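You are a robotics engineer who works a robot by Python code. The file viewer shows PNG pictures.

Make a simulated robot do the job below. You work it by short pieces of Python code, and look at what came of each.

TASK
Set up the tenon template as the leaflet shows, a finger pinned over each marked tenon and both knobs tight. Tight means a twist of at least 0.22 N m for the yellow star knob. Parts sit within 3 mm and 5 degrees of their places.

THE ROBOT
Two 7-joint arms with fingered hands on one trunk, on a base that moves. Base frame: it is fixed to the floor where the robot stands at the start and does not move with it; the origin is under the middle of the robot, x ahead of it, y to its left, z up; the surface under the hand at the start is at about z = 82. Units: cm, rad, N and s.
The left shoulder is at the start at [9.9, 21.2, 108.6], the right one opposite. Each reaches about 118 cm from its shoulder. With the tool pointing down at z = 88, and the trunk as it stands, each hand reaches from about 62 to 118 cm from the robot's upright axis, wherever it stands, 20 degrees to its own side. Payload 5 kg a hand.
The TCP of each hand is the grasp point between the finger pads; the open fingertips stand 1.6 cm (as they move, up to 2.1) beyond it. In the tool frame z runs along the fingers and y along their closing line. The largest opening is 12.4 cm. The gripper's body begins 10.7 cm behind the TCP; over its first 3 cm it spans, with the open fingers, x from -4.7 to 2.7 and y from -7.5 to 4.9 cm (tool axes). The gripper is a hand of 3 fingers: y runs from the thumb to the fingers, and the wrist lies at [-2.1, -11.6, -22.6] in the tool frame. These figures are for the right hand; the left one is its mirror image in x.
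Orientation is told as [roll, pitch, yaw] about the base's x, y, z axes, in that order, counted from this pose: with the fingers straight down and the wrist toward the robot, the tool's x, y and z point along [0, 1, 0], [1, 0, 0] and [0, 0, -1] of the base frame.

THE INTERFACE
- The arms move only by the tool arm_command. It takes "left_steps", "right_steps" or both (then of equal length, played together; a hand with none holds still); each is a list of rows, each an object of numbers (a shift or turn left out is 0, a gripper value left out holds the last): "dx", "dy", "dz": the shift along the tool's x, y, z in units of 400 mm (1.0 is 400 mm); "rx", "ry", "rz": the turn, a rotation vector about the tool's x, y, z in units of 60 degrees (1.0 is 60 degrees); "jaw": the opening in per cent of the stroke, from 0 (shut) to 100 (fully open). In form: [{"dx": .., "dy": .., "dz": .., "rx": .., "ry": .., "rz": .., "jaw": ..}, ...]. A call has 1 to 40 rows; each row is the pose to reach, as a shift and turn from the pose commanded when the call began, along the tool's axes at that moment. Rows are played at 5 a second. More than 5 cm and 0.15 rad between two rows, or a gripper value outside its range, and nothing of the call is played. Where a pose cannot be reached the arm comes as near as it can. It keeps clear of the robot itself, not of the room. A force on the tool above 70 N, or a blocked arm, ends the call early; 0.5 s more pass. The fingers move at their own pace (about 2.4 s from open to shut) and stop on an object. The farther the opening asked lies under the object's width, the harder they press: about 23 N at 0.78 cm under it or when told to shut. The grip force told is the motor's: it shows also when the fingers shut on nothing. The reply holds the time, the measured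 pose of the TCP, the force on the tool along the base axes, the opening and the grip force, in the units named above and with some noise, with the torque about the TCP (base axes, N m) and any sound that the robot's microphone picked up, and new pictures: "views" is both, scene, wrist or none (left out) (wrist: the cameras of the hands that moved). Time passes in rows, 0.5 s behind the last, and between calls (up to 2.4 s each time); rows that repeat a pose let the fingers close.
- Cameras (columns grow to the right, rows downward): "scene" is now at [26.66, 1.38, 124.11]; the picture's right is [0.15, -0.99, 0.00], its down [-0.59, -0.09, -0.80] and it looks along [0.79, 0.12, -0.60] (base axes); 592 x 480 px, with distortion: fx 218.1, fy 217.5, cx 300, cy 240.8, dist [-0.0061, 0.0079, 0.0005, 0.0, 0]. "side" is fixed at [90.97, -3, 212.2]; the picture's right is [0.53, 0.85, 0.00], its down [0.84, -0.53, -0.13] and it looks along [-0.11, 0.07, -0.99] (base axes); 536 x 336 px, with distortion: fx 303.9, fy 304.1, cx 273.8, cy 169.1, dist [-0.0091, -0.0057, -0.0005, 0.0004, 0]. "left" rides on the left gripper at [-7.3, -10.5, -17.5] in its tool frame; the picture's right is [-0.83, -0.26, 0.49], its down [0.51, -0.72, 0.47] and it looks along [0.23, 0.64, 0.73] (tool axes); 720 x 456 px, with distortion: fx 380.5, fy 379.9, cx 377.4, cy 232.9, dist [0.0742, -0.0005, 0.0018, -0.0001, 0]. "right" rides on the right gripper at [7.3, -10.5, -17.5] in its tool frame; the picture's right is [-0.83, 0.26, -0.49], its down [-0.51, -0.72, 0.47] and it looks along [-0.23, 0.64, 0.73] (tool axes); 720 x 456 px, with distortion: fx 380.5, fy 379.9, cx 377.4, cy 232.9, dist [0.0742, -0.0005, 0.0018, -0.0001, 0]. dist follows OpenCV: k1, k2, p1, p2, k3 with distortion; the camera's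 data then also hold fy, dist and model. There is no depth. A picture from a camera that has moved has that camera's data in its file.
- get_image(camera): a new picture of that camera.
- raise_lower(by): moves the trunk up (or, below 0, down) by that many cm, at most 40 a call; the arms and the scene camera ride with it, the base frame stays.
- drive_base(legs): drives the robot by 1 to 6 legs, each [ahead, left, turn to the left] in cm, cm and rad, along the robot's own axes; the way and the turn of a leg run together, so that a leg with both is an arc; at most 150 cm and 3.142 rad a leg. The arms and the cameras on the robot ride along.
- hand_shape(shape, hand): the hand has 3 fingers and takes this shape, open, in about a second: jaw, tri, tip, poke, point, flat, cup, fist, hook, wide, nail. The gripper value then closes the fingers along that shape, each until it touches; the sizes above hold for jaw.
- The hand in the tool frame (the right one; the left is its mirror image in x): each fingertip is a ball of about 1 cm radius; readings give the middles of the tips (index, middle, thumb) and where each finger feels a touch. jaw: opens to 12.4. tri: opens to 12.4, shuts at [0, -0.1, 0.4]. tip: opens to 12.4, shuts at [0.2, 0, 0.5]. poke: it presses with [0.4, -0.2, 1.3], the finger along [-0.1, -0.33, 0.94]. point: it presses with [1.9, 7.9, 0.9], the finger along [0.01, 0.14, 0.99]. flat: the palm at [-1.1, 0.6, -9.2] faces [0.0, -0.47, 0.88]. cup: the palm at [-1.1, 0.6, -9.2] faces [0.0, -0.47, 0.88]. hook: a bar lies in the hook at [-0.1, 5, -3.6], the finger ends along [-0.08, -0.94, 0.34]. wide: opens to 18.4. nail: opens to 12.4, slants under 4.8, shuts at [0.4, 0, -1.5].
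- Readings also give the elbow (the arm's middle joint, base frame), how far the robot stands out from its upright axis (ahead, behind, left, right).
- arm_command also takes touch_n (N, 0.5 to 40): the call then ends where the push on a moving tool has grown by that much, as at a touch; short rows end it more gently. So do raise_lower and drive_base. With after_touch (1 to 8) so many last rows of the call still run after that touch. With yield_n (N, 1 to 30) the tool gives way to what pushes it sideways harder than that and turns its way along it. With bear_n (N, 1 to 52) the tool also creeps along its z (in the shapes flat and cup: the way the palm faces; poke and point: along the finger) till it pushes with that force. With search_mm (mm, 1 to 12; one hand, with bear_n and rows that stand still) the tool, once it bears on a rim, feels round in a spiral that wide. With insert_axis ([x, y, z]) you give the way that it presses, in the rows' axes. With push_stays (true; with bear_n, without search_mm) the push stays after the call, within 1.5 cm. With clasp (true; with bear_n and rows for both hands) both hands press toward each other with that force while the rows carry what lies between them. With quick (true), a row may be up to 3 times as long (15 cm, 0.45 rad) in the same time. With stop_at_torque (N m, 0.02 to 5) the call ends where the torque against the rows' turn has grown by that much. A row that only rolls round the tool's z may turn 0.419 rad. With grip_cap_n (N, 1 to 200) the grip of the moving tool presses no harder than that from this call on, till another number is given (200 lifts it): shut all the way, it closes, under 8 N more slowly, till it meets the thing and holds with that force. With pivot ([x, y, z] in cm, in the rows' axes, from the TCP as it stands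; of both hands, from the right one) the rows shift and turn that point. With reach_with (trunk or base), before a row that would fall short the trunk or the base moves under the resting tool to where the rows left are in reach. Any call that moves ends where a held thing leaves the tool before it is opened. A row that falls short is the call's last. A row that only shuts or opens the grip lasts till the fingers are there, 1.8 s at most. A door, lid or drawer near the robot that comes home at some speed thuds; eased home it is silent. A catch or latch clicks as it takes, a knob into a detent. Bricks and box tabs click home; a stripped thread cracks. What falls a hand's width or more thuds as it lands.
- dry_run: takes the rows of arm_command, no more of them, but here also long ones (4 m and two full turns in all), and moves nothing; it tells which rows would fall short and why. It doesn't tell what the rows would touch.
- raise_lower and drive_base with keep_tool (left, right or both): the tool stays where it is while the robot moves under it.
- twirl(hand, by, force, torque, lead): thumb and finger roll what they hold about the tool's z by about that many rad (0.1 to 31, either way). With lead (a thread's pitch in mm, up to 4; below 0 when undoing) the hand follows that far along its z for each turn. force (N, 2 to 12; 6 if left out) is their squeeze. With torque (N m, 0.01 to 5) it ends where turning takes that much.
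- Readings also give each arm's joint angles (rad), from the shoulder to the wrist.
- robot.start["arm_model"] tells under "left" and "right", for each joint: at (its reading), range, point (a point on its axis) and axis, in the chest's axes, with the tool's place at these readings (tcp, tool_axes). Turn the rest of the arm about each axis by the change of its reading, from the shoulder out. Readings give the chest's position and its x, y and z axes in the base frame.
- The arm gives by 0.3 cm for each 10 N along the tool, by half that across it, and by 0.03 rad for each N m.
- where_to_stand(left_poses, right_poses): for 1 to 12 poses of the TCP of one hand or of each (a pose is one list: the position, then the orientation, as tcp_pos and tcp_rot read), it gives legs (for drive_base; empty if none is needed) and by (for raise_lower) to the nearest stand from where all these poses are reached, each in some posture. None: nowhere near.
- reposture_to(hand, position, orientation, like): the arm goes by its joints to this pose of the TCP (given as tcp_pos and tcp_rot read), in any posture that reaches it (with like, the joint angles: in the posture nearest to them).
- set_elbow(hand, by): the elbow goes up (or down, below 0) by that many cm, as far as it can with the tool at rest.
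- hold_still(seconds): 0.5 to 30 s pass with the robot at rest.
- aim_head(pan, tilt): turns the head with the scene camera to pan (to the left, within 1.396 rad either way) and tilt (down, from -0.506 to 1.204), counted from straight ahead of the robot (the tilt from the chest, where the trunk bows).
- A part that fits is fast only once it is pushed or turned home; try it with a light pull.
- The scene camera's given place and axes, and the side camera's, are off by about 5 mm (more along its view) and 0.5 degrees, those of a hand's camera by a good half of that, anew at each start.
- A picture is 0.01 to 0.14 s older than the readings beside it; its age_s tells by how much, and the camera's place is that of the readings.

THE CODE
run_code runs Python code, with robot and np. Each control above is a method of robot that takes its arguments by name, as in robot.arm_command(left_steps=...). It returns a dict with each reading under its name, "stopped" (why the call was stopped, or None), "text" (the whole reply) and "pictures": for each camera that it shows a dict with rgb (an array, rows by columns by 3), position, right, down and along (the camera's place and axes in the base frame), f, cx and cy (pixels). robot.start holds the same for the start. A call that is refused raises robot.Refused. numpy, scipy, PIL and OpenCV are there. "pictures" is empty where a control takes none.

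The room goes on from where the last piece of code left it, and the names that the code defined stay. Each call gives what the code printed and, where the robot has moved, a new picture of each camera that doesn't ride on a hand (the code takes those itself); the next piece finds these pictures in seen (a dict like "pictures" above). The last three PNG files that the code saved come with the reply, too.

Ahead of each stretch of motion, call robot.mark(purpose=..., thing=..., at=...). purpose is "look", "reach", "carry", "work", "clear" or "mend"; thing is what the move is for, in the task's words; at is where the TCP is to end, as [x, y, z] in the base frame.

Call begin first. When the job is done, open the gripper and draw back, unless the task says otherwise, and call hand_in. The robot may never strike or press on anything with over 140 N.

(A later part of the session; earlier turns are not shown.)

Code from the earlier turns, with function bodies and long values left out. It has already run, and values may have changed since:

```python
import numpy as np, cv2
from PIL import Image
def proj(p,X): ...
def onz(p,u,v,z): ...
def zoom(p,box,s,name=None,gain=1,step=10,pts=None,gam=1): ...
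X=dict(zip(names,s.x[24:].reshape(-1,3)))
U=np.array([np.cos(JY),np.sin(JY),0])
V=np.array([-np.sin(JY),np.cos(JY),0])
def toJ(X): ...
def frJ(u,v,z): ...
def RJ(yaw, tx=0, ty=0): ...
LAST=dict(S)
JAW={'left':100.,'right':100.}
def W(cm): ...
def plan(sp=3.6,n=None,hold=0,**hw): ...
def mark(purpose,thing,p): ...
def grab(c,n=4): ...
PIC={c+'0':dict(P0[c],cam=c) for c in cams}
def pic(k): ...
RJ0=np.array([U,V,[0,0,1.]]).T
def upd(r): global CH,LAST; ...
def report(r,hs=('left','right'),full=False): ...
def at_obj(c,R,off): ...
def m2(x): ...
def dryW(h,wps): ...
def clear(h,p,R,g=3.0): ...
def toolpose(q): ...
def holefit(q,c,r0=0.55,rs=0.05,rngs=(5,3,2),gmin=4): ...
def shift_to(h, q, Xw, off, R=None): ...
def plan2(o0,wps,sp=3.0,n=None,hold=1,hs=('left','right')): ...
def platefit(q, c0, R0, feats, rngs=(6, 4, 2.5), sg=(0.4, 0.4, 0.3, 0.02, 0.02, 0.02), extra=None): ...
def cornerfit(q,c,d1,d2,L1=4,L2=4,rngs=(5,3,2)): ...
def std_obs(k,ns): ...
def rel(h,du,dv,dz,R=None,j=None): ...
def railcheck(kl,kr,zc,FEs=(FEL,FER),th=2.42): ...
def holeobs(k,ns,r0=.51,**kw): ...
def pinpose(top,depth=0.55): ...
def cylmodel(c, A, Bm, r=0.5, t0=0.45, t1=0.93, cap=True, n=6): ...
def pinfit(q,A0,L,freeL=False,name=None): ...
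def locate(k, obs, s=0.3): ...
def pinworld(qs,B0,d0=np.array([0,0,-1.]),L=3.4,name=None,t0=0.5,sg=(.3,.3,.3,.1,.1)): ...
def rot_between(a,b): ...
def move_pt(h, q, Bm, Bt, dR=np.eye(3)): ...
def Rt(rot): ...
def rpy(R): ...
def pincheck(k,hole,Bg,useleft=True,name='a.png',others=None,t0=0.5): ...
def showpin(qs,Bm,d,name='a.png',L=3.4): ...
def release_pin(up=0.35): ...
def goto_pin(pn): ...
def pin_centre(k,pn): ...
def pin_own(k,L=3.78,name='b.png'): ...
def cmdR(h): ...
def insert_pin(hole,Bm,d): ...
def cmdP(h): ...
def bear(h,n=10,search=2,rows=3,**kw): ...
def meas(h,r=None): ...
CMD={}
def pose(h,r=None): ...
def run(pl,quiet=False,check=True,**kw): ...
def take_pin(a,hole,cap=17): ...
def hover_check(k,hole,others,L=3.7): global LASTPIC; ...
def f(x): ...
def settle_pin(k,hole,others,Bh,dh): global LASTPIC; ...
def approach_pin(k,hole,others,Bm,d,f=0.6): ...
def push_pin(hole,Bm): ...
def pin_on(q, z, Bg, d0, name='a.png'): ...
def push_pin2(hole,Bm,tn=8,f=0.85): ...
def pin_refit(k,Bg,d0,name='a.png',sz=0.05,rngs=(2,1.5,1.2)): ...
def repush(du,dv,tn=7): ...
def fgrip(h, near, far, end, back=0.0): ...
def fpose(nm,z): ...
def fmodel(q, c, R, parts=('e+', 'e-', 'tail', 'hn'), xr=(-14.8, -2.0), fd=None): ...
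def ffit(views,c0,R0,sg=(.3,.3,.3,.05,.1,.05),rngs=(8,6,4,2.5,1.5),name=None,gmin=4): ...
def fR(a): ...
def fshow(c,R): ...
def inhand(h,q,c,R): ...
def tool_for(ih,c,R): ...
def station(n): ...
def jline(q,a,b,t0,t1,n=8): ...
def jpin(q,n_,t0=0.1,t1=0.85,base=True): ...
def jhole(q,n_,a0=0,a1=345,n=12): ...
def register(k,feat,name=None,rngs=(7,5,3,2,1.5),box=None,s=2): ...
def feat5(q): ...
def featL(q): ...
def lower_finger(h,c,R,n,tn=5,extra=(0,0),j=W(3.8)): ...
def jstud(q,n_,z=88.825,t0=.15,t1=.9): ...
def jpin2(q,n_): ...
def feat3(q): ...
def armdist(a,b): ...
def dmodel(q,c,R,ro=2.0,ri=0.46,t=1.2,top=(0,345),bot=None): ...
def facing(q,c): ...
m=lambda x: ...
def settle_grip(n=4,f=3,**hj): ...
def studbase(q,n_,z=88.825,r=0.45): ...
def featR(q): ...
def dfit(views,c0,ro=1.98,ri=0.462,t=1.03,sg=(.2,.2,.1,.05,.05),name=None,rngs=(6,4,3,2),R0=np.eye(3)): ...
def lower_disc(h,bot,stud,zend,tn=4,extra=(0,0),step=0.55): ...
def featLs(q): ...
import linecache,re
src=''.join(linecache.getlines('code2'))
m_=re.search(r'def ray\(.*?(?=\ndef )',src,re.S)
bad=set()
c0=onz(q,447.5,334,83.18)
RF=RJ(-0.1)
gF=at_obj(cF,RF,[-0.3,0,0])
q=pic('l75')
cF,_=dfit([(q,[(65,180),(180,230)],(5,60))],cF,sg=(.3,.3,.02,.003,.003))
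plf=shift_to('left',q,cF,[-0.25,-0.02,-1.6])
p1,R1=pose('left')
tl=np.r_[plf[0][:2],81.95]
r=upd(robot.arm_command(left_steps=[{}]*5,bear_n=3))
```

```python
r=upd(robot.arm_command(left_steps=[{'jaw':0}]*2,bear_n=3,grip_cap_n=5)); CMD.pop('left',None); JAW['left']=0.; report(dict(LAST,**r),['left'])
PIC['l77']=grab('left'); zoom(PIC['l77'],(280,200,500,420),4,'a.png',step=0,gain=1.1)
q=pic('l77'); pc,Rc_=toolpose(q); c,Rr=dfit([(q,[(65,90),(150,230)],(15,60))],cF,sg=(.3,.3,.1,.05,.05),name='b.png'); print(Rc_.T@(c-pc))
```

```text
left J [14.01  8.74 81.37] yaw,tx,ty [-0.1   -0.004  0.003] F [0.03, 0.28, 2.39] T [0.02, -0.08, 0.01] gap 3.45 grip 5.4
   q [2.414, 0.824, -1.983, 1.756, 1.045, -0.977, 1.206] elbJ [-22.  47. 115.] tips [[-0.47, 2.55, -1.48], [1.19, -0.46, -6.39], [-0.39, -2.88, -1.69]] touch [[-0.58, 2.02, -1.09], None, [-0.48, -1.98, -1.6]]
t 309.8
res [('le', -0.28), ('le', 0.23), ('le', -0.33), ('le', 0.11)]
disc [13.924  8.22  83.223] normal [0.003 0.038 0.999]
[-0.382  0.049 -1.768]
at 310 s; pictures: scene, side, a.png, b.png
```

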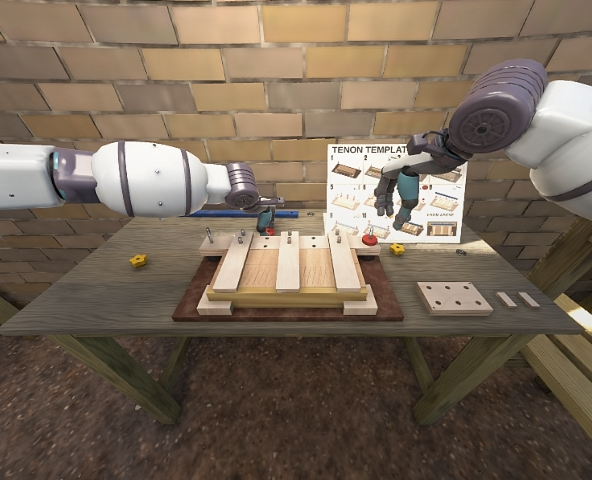

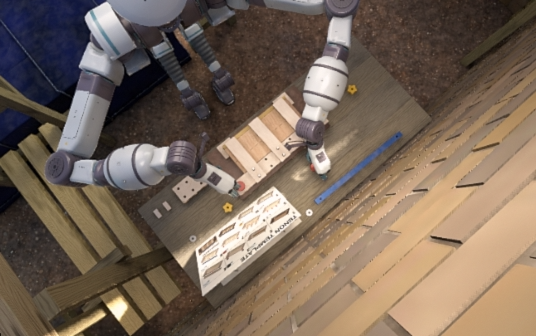

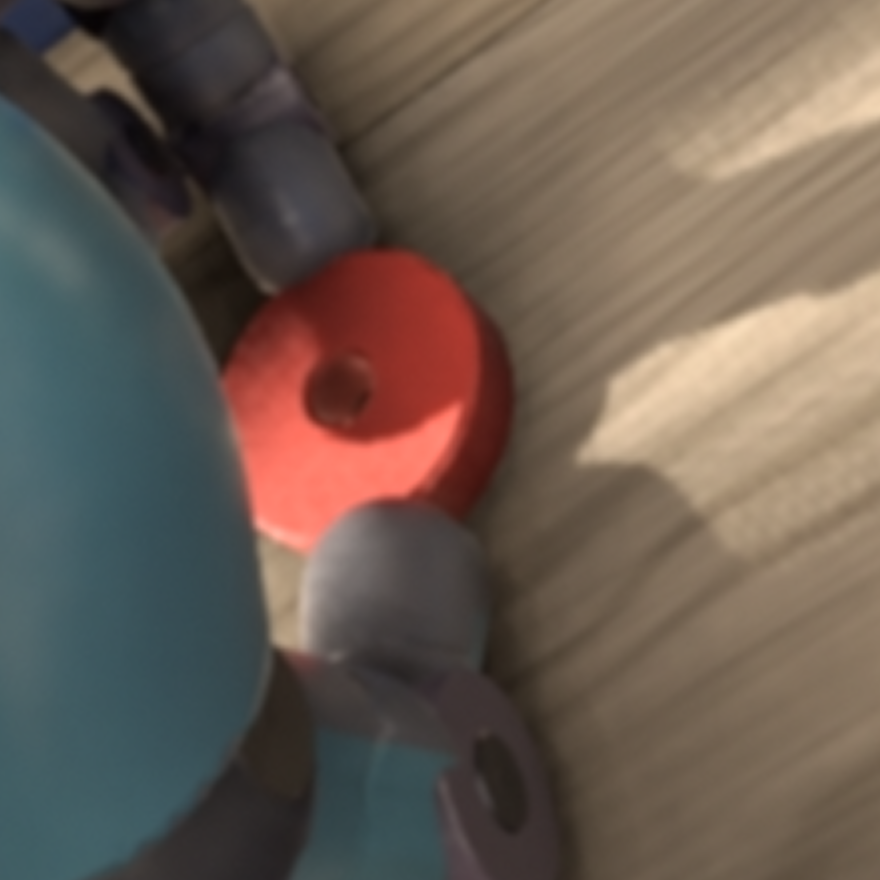

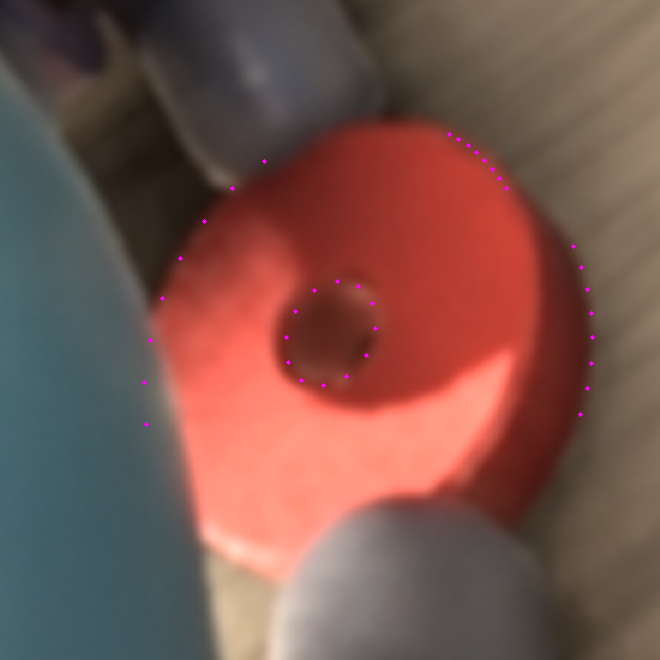

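```python
pL,RL=pose('left')
run({'left':[(pL+[0,0,z],RL,0.) for z in(.2,.6,1.1,1.5,1.6,1.6,1.6)]})
PIC['l78']=grab('left'); zoom(PIC['l78'],(280,200,500,420),4,'a.png',step=0,gain=1.1)
q=pic('l78'); pc,Rc_=toolpose(q); c,Rr=dfit([(q,[(65,110),(165,200)],(15,60))],pc+Rc_@np.array([-.38,.05,-1.7]),sg=(.3,.3,.1,.08,.08),name='b.png'); print(Rc_.T@(c-pc))
```

```text
left J [13.85  8.86 82.99] yaw,tx,ty [-0.1   -0.003  0.003] F [0.28, 0.14, -0.06] T [0.01, -0.02, -0.02] gap 3.42 grip 4.9
   q [2.429, 0.831, -1.969, 1.763, 1.068, -0.997, 1.185] elbJ [-23.  47. 116.] tips [[-0.41, 2.63, -1.4], [1.28, -0.38, -6.82], [-0.37, -2.82, -1.71]] touch [[-0.26, 1.92, -1.52], None, [-0.51, -2.04, -1.62]]
t 311.4
res [('le', -0.28), ('le', 0.02), ('le', -0.09), ('le', 0.04)]
disc [13.76   8.319 84.893] normal [0.046 0.006 0.999]
[-0.395 -0.052 -1.949]
at 311 s; pictures: scene, side, a.png, b.png
```

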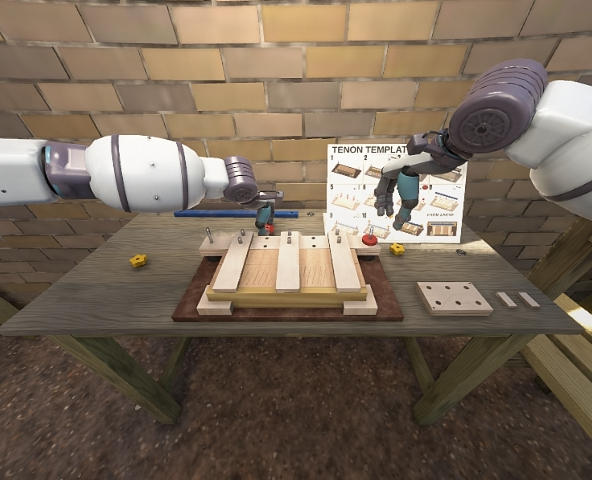

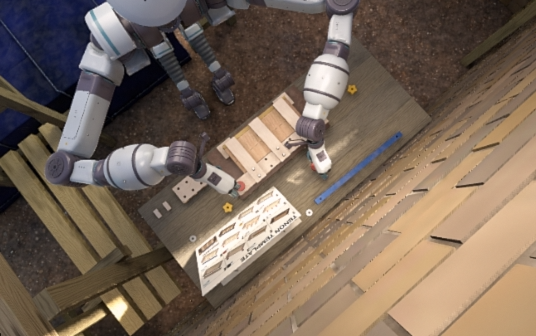

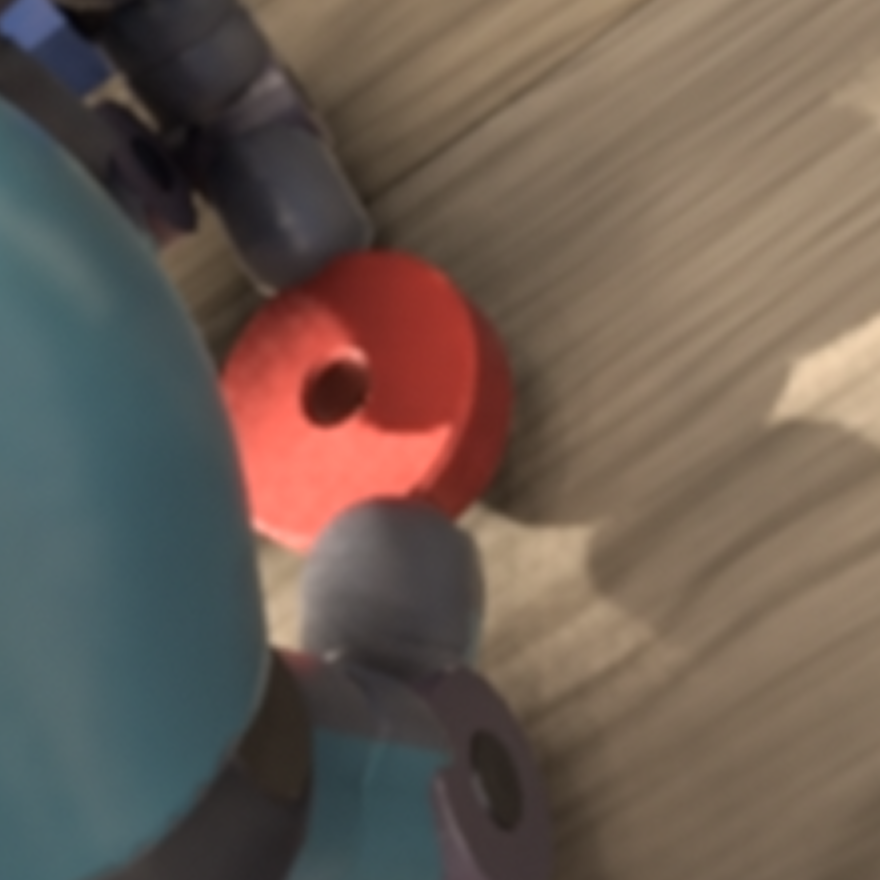

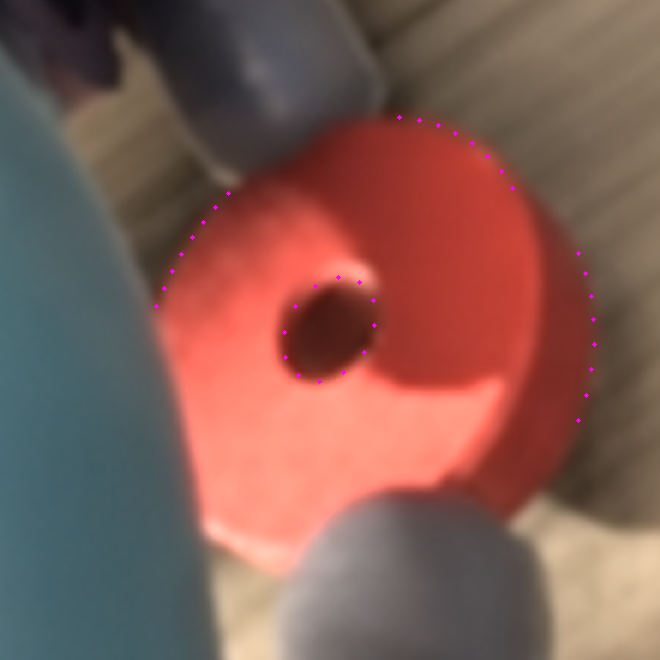

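```python
pL,RL=pose('left'); RS=RL; hs=at_obj(X['studLt']+[0,0,1.2+0.6],RS,[-0.39,0.0,-1.8]); print(toJ(hs))
wl=[(frJ(12.5,10.5,88),RS),(frJ(7,16.5,95),RS),(frJ(1.8,20.8,95.8),RS),(hs+[0,0,.8],RS),(hs,RS)]
mark('carry','red spacer',hs-[0,0,5.2]); run(plan(sp=2.8,left=wl,hold=2))
PIC['l79']=grab('left'); PIC['s79']=grab('scene',8)
register('l79',featLs,'a.png')
q=pic('l79'); pc,Rc_=toolpose(q); print('e',RJ0.T@(pc-pose('left')[0]),toJ(pc))
c,Rr=dfit([(q,[(65,110),(165,200)],(15,60))],pc+Rc_@np.array([-.39,0,-1.8]),sg=(.2,.2,.06,.05,.05),name='b.png',rngs=(5,3,2,1.5)); print(Rc_.T@(c-pc),'bottom',toJ(c-1.15*Rr[:,2]),toJ(X['studLt']))
```

```text
[ 0.257 21.97  93.523]
left J [ 0.32 21.9  93.56] yaw,tx,ty [-0.101 -0.     0.002] F [-0.14, 0.01, 0.16] T [0.01, -0.03, 0.0] gap 3.42 grip 4.9
   q [2.583, 1.255, -1.848, 2.133, 1.185, -1.201, 1.004] elbJ [-38.  61. 115.] tips [[-0.41, 2.63, -1.4], [1.28, -0.38, -6.82], [-0.37, -2.82, -1.71]] touch [[-0.29, 1.93, -1.52], None, [-0.45, -2.03, -1.64]]
t 314.7
res [('le', 0.03), ('le', 0.11), ('le', 0.12), ('le', 1.09), ('le', -0.17), ('le', -0.66), ('le', -0.05), ('le', -0.11), ('le', -0.58), ('le', -0.35)]
l79 [-0.04  0.08 -0.  ] [ 3.9  2.2 -0.6]
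e [-0.087 -0.144 -0.139] [ 0.17  21.826 93.384]
res [('le', -0.04), ('le', -0.04), ('le', 0.26), ('le', 0.11)]
disc [ 0.195 21.484 95.17 ] normal [0.06  0.007 0.998]
[-0.343  0.065 -1.785] bottom [ 0.126 21.476 94.022] [ 0.218 21.582 93.523]
at 315 s; pictures: scene, side, a.png, b.png
```

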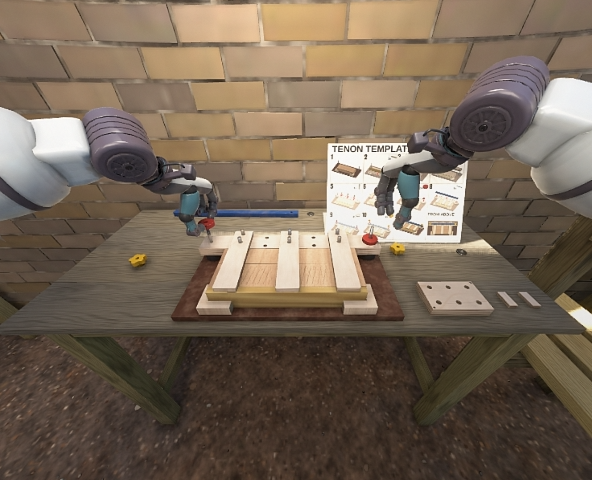

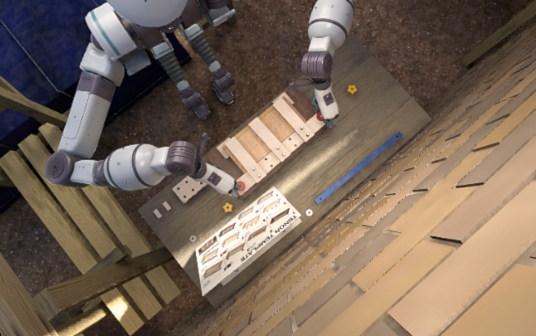

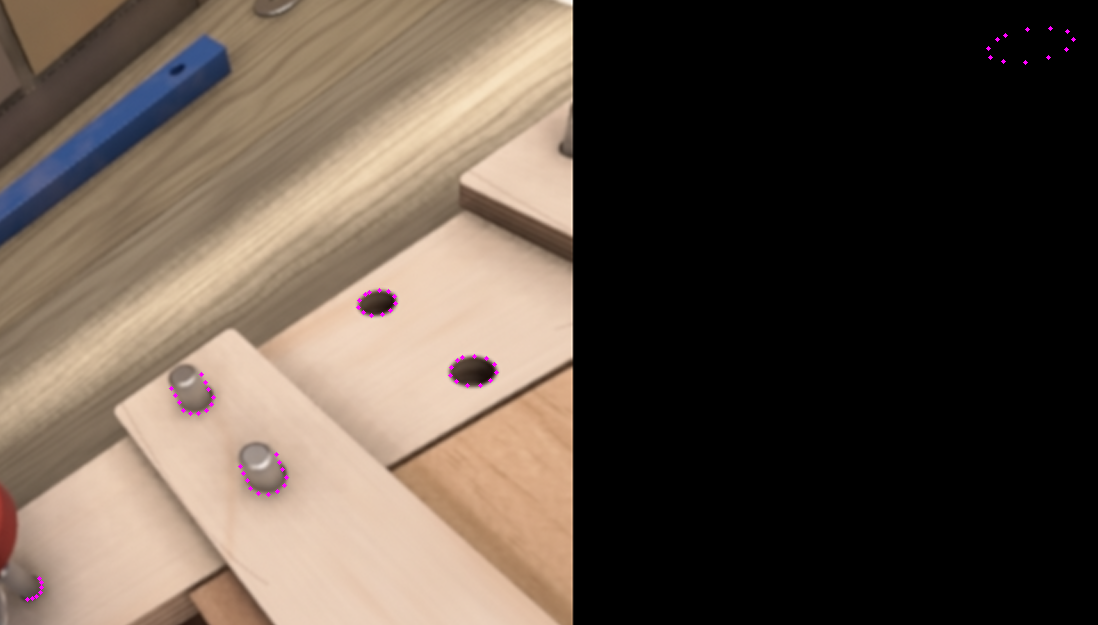

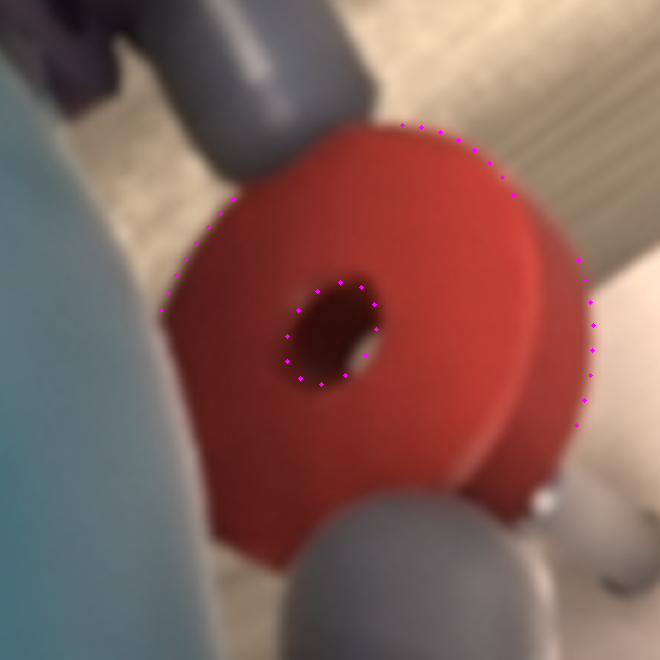

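```python
dep=lower_disc('left',frJ(0.145,21.48,94.0),'studLt',88.825,tn=3)
PIC['l80']=grab('left'); zoom(PIC['l80'],(280,200,500,420),4,'a.png',step=0,gain=1.1)
```

```text
STOPPED: stopped in row 9 (left hand): the force on the tool changed by as much as was asked; the commanded pose now lies on the row's line, as far along as the tool got
left J [ 0.33 21.99 91.27] yaw,tx,ty [-0.101 -0.002  0.004] F [-1.3, -0.6, -0.2] T [0.01, 0.01, 0.04] gap 3.38 grip 4.7
   q [2.608, 1.258, -1.911, 2.14, 1.157, -1.166, 1.021] elbJ [-38.  61. 115.] tips [[-0.4, 2.6, -1.58], [1.28, -0.38, -6.82], [-0.37, -2.82, -1.71]] touch [[-0.33, 1.85, -1.5], None, [-0.46, -2.02, -1.6]]
t 317.1
gap 0.48 need [0.073 0.102] depth 1.81 of 4.70
at 317 s; pictures: scene, side, a.png
```

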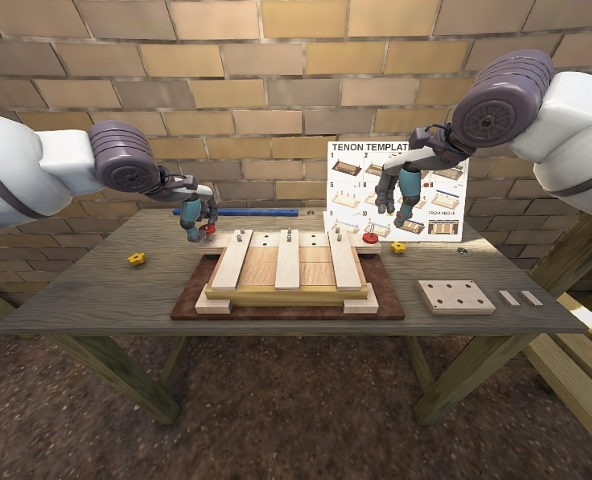

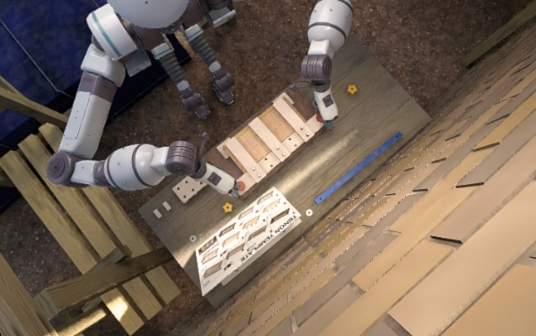

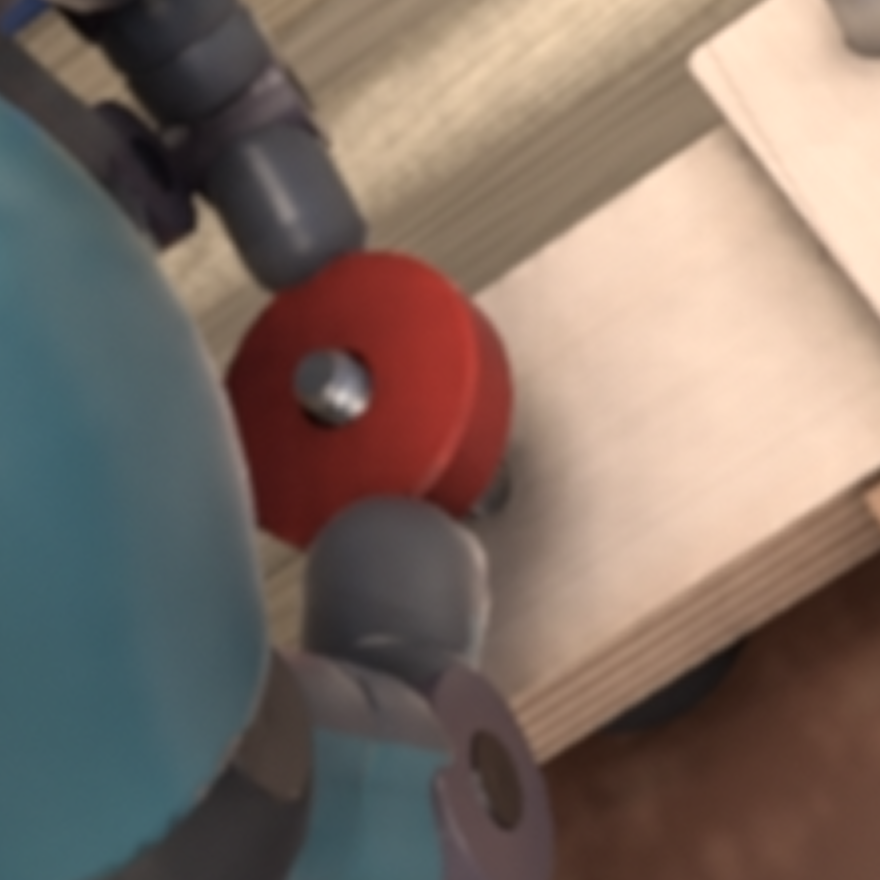

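```python
pz=meas('left')[0][2]
run({'left':[rel('left',-0.08,-0.02,z,j=0.) for z in(-.15,-.5,-1,-1.5,-2,-2.45,-2.75,-2.95,-3.05,-3.05)]},touch_n=5); print(pz-meas('left')[0][2])
PIC['l81']=grab('left'); zoom(PIC['l81'],(280,200,500,420),4,'a.png',step=0,gain=1.1)
```

```text
left J [ 0.26 21.96 88.29] yaw,tx,ty [-0.101 -0.002  0.002] F [0.3, 1.2, 1.0] T [-0.03, -0.08, 0.02] gap 3.38 grip 5.1
   q [2.553, 1.262, -1.92, 2.147, 1.1, -1.133, 1.051] elbJ [-38.  61. 114.] tips [[-0.4, 2.6, -1.58], [1.28, -0.38, -6.82], [-0.37, -2.82, -1.71]] touch [[-0.36, 1.97, -1.17], None, [-0.47, -2.0, -1.61]]
t 319.3
2.9799999999999898
at 319 s; pictures: scene, side, a.png
```

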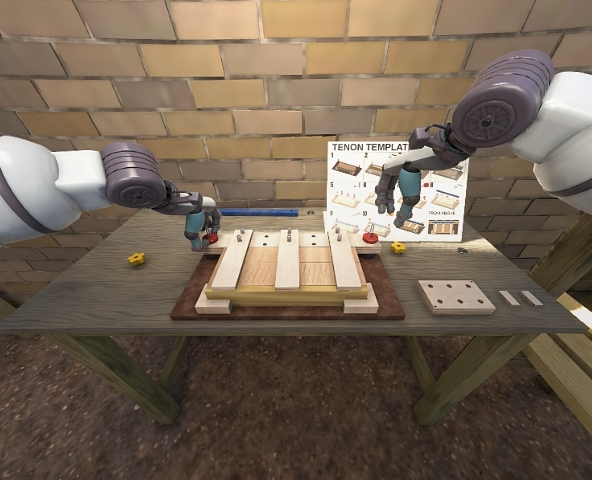

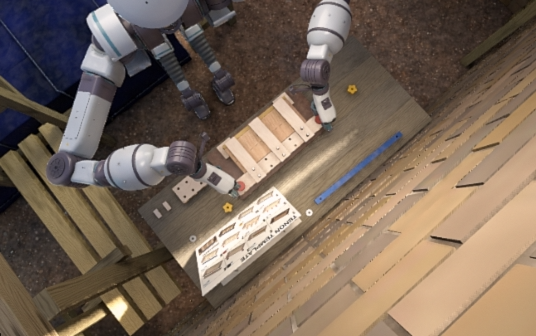

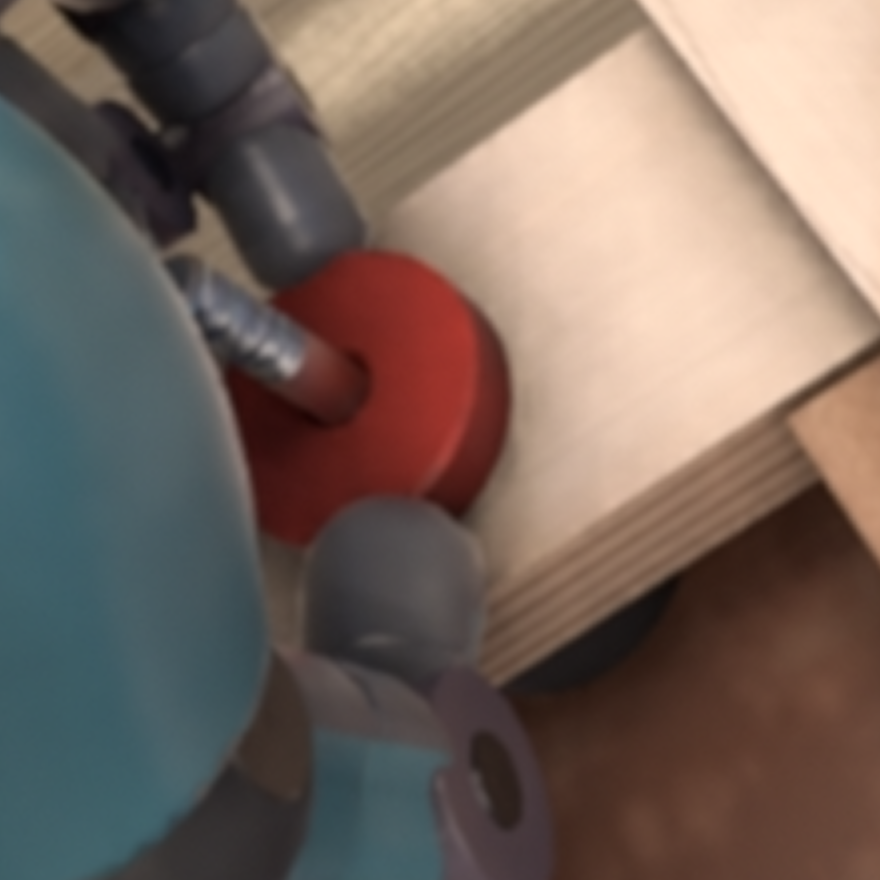

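```python
def wl_pts(q,u,z): return proj(q,np.array([frJ(u,v,z) for v in np.arange(-10,50,2.5) if (frJ(u,v,z)-q['position'])@q['along']>5]))
q=pic('l79'); a=zoom(q,(380,40,600,220),4,None,step=0,gain=1.5,pts=np.vstack([wl_pts(q,30,82.02),wl_pts(q,31.3,82.02),proj(q,np.array([X['blueR'],X['washF']]))]))
q=pic('r72'); b=zoom(q,(120,0,340,180),4,None,step=0,gain=1.5,pts=np.vstack([wl_pts(q,30,82.02),wl_pts(q,31.3,82.02),proj(q,np.array([X['blueR'],X['washF']]))]))
Image.fromarray(np.hstack([a,b])).save('a.png')
q=pic('d74'); zoom(q,(290,100,440,230),7,'b.png',step=0,gain=1.3,pts=np.vstack([wl_pts(q,30,82.02),wl_pts(q,31.3,82.02)]))
for tx in(0,0.25,-0.25):
    R=RJ(-0.03,tx); print(tx,'wrist dir',RJ0.T@R@np.array([2.1,-11.6,-22.6]))
for h,v,u in(('left',43.6,24.5),('left',39.8,24.3),('right',1.2,23.3)):
    for yw in(-0.03,): print(h,v,dryW(h,[(frJ(10,v*.7,98),RJ(yw)),(frJ(u,v,85.3),RJ(yw))]))
```

```text
0 wrist dir [-11.532   2.447  22.6  ]
0.25 wrist dir [-5.583  2.268 24.767]
-0.25 wrist dir [-16.76    2.604  19.028]
left 43.6 ('every row is in reach', [2.36, 1.08, -1.83, 1.25, 1.47, -0.86, 0.35], 0.0, [-30.0, 55.0, 112.0], [13.0, 46.0, 108.0])
left 39.8 ('every row is in reach', [2.36, 1.07, -1.83, 1.31, 1.41, -0.87, 0.45], 0.0, [-29.0, 55.0, 112.0], [13.0, 42.0, 108.0])
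right 1.2 ('every row is in reach', [2.11, 0.11, -1.43, 1.12, 0.92, -1.25, 0.95], 0.0, [-20.0, -31.0, 105.0], [12.0, -1.0, 108.0])
at 319 s; pictures: scene, side, a.png, b.png
```

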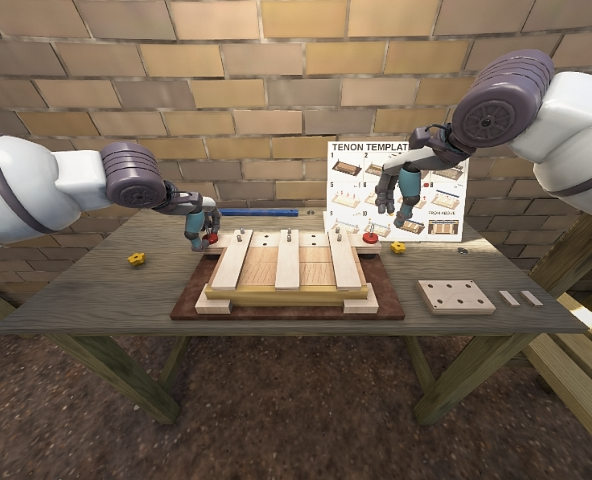

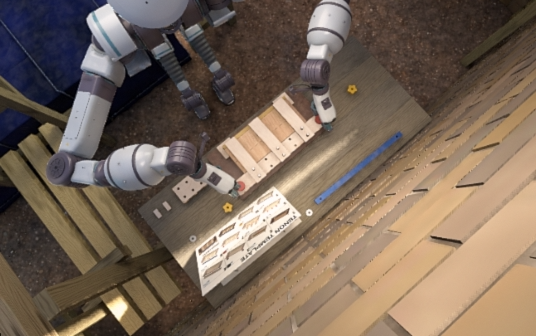

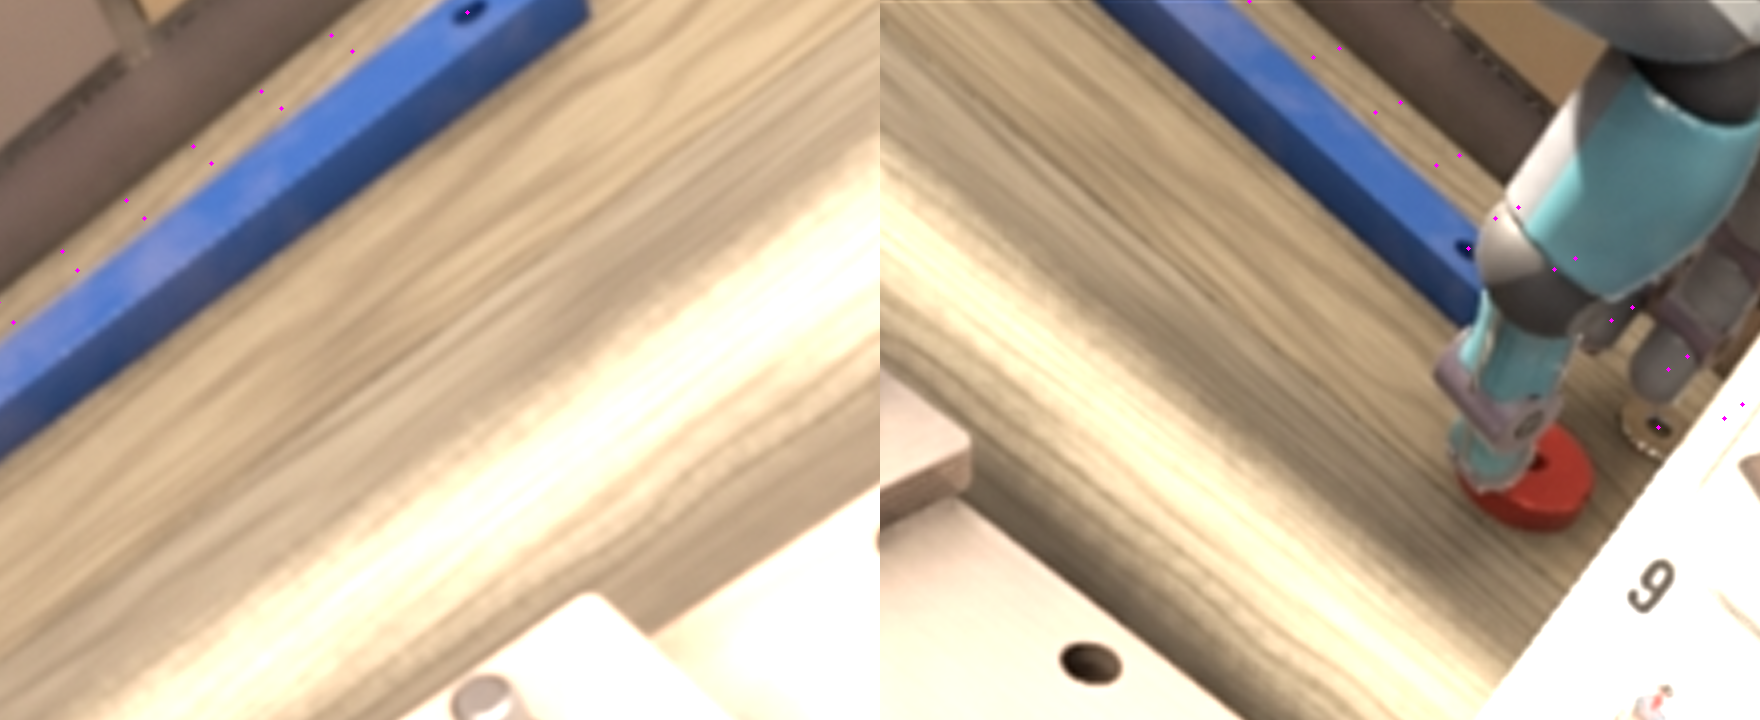

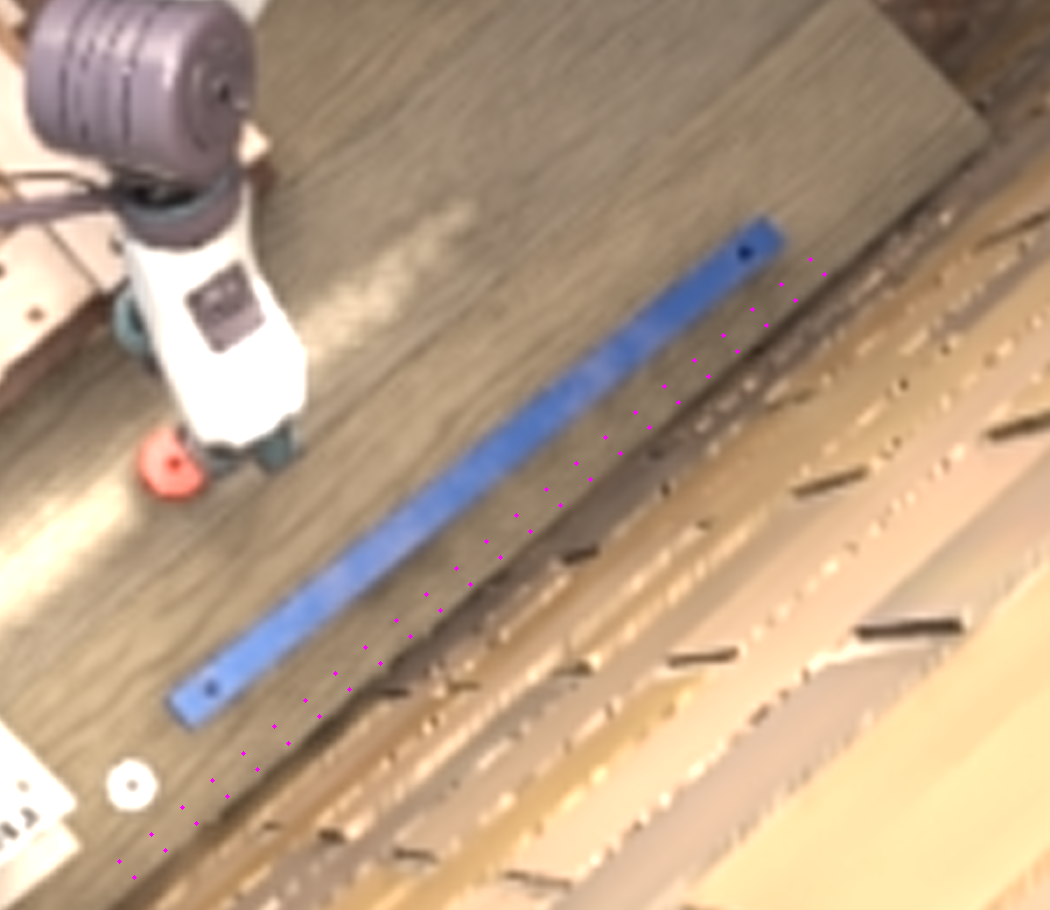

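```python
def warp(q,u0,k,vs,zs,ch=None):
    Vv,Zz=np.meshgrid(vs,zs); P_=np.array([frJ(0,0,0)])+(u0+k*Vv.ravel())[:,None]*U+Vv.ravel()[:,None]*V+Zz.ravel()[:,None]*np.array([0,0,1.])
    uv=proj(q,P_).astype(np.float32); im=cv2.remap(np.asarray(q['rgb'],np.float32),uv[:,0].reshape(Vv.shape),uv[:,1].reshape(Vv.shape),cv2.INTER_CUBIC)
    return im
vs=np.arange(55,-15,-0.1); zs=np.arange(105,79,-0.1)
ims=[warp(pic(k),33,0.023,vs,zs) for k in('l74','l79','r72','r70','s58')]
Image.fromarray(np.clip(np.vstack(ims)*1.4,0,255).astype(np.uint8)).resize((1050,1950)).save('a.png')
```

```text
at 319 s; pictures: a.png
```

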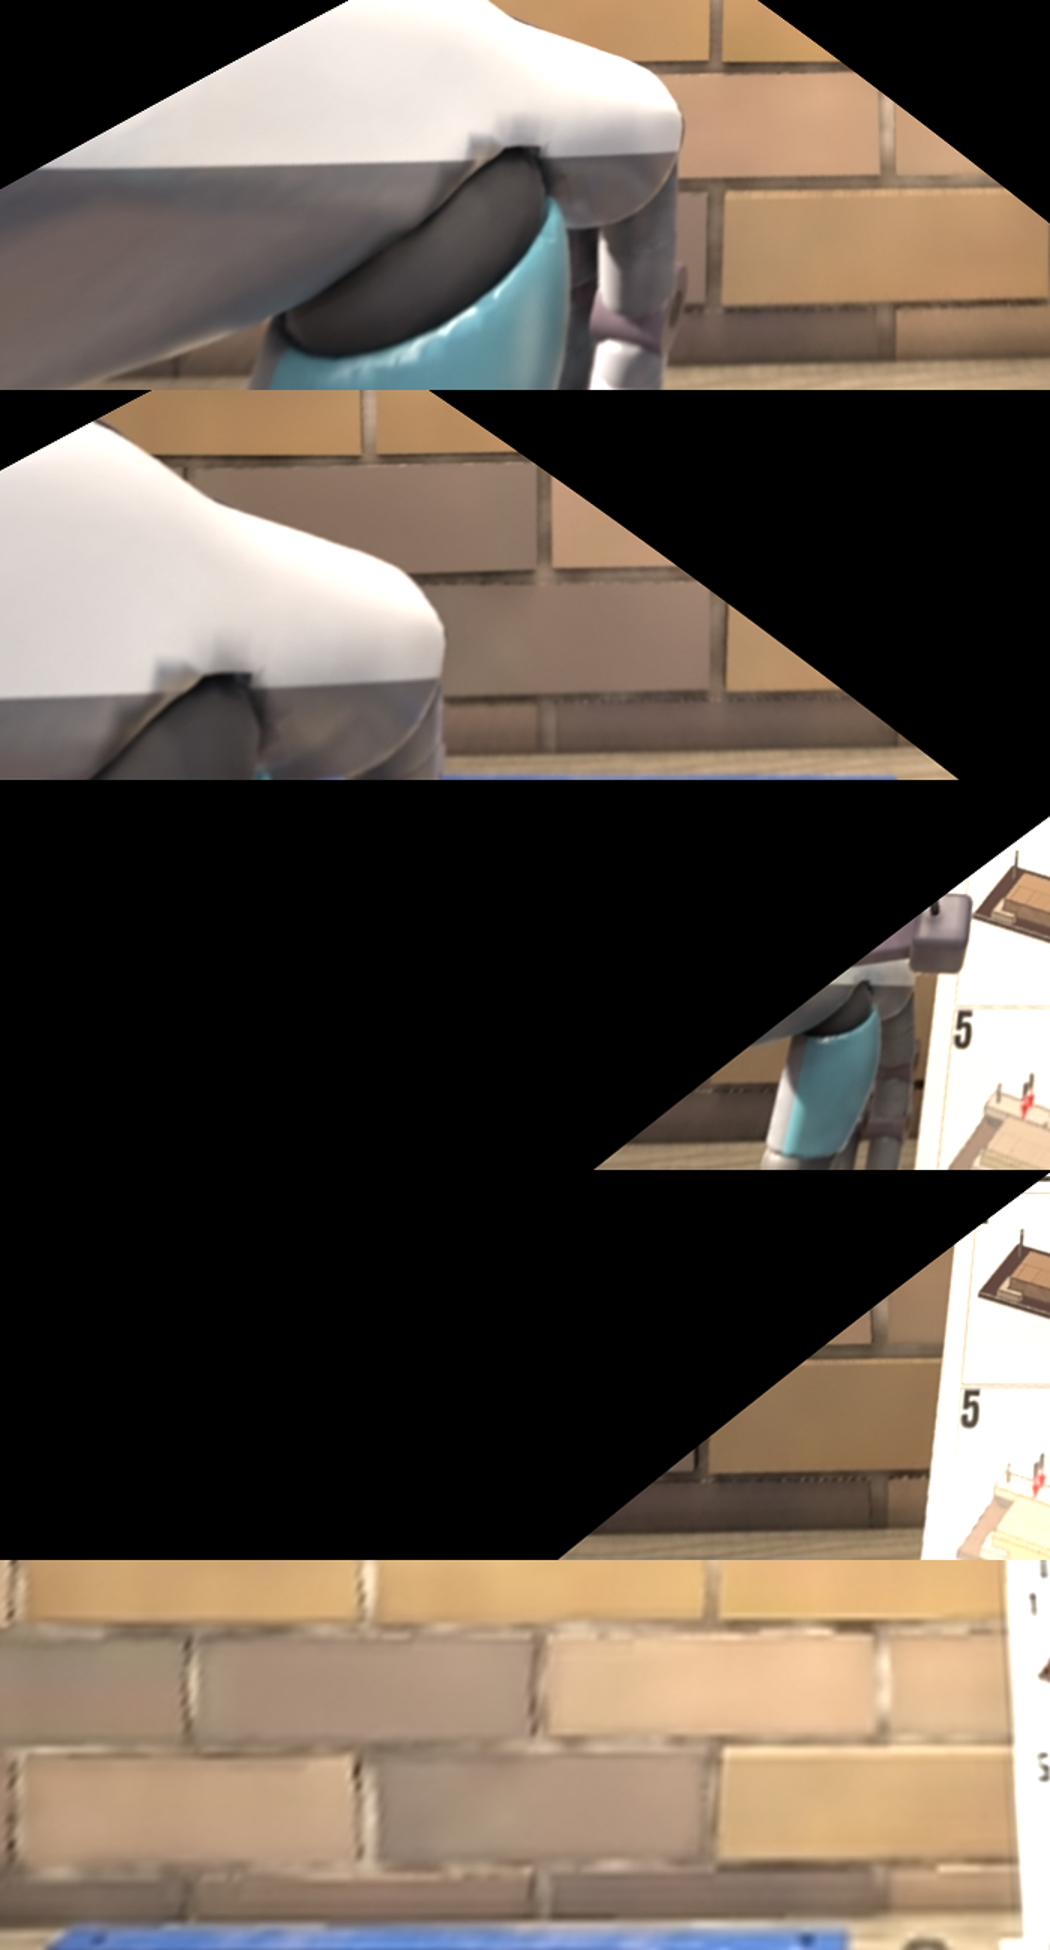

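```python
def top_view(q,us,vs,z=82.02):
    Vv,Uu=np.meshgrid(vs,us); P_=np.array([frJ(0,0,z)])+Uu.ravel()[:,None]*U+Vv.ravel()[:,None]*V
    uv=proj(q,P_).astype(np.float32); ok=((P_-q['position'])@q['along']>3); uv[~ok]=-100
    return cv2.remap(np.asarray(q['rgb'],np.float32),uv[:,0].reshape(Vv.shape),uv[:,1].reshape(Vv.shape),cv2.INTER_CUBIC)
us=np.arange(36,24,-0.08); vs=np.arange(60,-15,-0.08); ims=[]
for k in('l7','l9','l12','l13','l14','l68','l74','d74','s58'):
    im=np.clip(top_view(pic(k),us,vs)*1.4,0,255).astype(np.uint8).copy()
    for u in(31,32,33): im[int((36-u)/0.08),::12]=(255,0,255)
    cv2.putText(im,k,(5,15),0,0.5,(0,255,0),1); ims.append(im)
Image.fromarray(np.vstack(ims)).save('a.png')
```

```text
at 319 s; pictures: a.png
```

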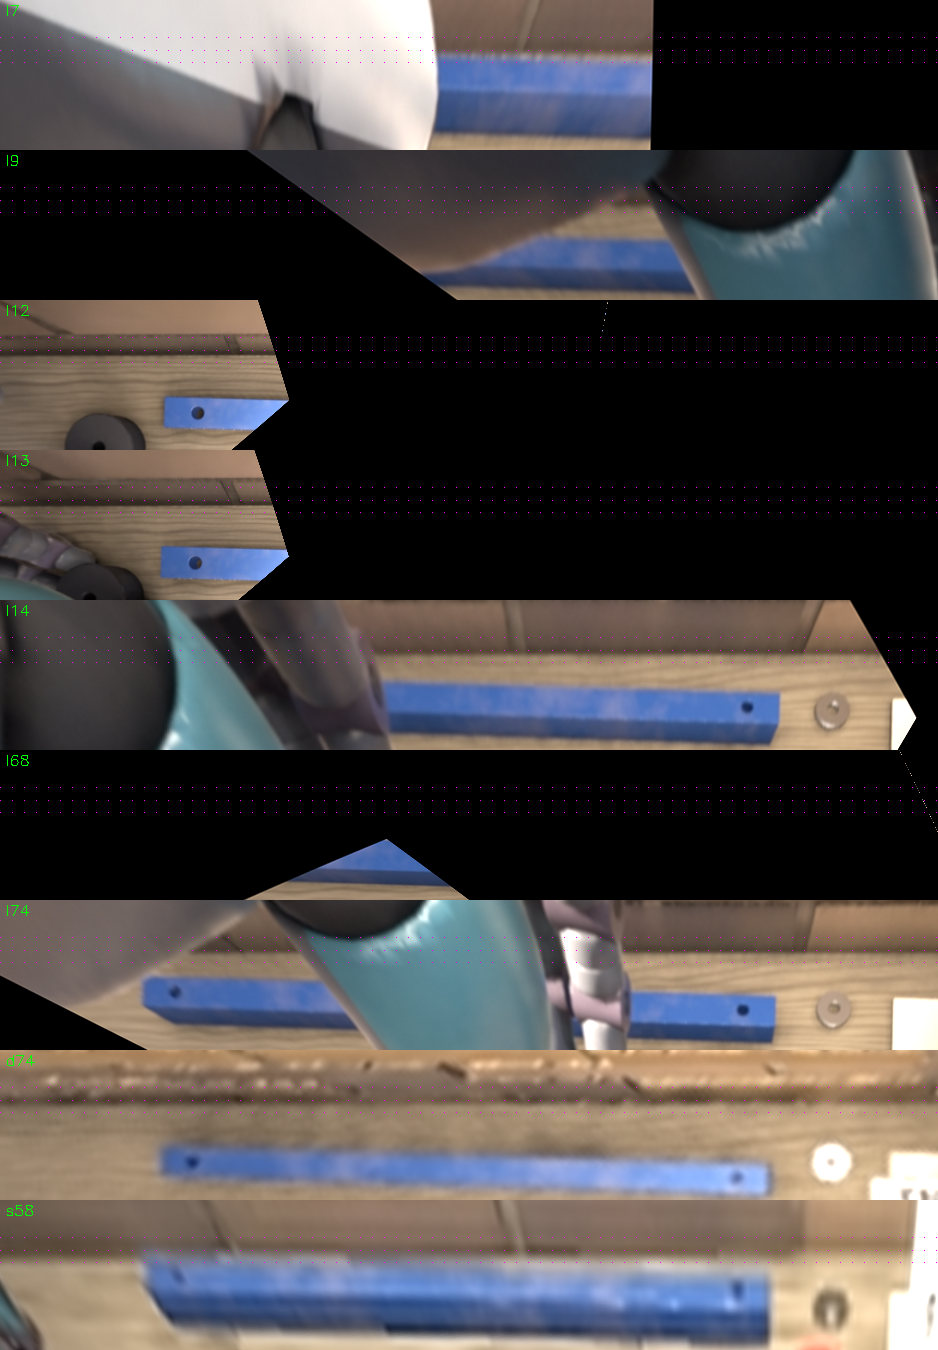

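```python
pL,RL=pose('left'); mark('clear','red spacer',pL+[0,0,7])
run({'left':[(pL+[0,0,0.1],RL,W(4.7))]*3},quiet=True,grip_cap_n=200); print(LAST['left_fingertips'],LAST['left_contact_force'],LAST.get('left_touch'))
pL,RL=pose('left'); pR,RR=pose('right'); RT=RJ(-0.01,-0.3)
hR=frJ(20.5,1.2,89.5); hL=frJ(21.3,43.5,89.5)
wl=[(pL+[0,0,4],RL),(frJ(2.5,24.5,96),RL),(frJ(14,38,95),RJ(-0.05,-0.15)),(hL,RT)]
wr=[(frJ(5,-9,98.5),RJ(0.15,-0.05)),(frJ(15,-0.3,95),RJ(0.03,-0.2)),(hR,RT,W(2.6))]
PL=plan(sp=3.8,left=wl,right=wr,hold=1)
print(armdist(PL['right'],PL['left'])); print([clear('right',p,R,3)[3][0][0] for p,R,j in PL['right']],clear('left',hL,RT,7.2))
mark('reach','blue bar',frJ(24.5,1.2,84.6)); run(PL)
upd(robot.hand_shape(shape='jaw',hand='left')); JAW['left']=100; CMD.pop('left',None)
PIC['l82']=grab('left'); PIC['r82']=grab('right'); PIC['s82']=grab('scene',8)
Image.fromarray(np.hstack([zoom(PIC['l82'],(260,160,560,400),2.6,None,step=0,gain=1.3,pts=proj(pic('l82'),X['blueL'])),zoom(PIC['r82'],(200,160,500,400),2.6,None,step=0,gain=1.3,pts=proj(pic('r82'),X['blueR']))])).save('a.png')
```

```text
[[-0.32, 3.38, -1.45], [1.28, -0.41, -5.68], [-0.27, -3.48, -1.65]] [0.2, 0.3, 0.2] [[-0.57, 3.0, -0.51], None, None]
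[30.7, 28.5, 25.3, 23.6, 23.0, 22.6, 22.2, 21.8, 21.6, 21.6, 21.9, 22.3, 22.6, 22.7, 22.7]
[13.4, 12.9, 12.0, 10.7, 9.2, 7.5, 6.2, 6.0, 6.7, 7.8, 8.1, 8.3, 8.4, 8.4, 8.4] ('wall', [(1.5, 'mdip'), (2.0, 'itip')], 'leaf', [(46.8, 'cam'), (51.5, 'mcp1')])
left J [21.24 43.4  89.54] yaw,tx,ty [-0.013 -0.297  0.004] F [0.3, 0.4, 0.6] T [0.02, -0.03, 0.02] gap 4.85 grip 0.1
   q [2.405, 1.278, -1.847, 1.576, 1.066, -0.67, 0.712] elbJ [-38.  61. 111.] tips [[-0.28, 3.44, -1.41], [1.28, -0.41, -5.68], [-0.27, -3.48, -1.65]] touch None
right J [20.43  1.43 89.72] yaw,tx,ty [-0.006 -0.298  0.002] F [-0.5, 0.9, 0.2] T [0.02, 0.01, 0.01] gap 2.46 grip 0.0
   q [2.096, 0.241, -1.442, 1.464, 0.602, -1.234, 1.189] elbJ [-22. -38. 104.] tips [[0.81, 2.35, 0.46], [-1.57, 2.33, 0.46], [0.0, -2.37, 0.4]] touch None
t 324.5
at 329 s; pictures: scene, side, a.png
```

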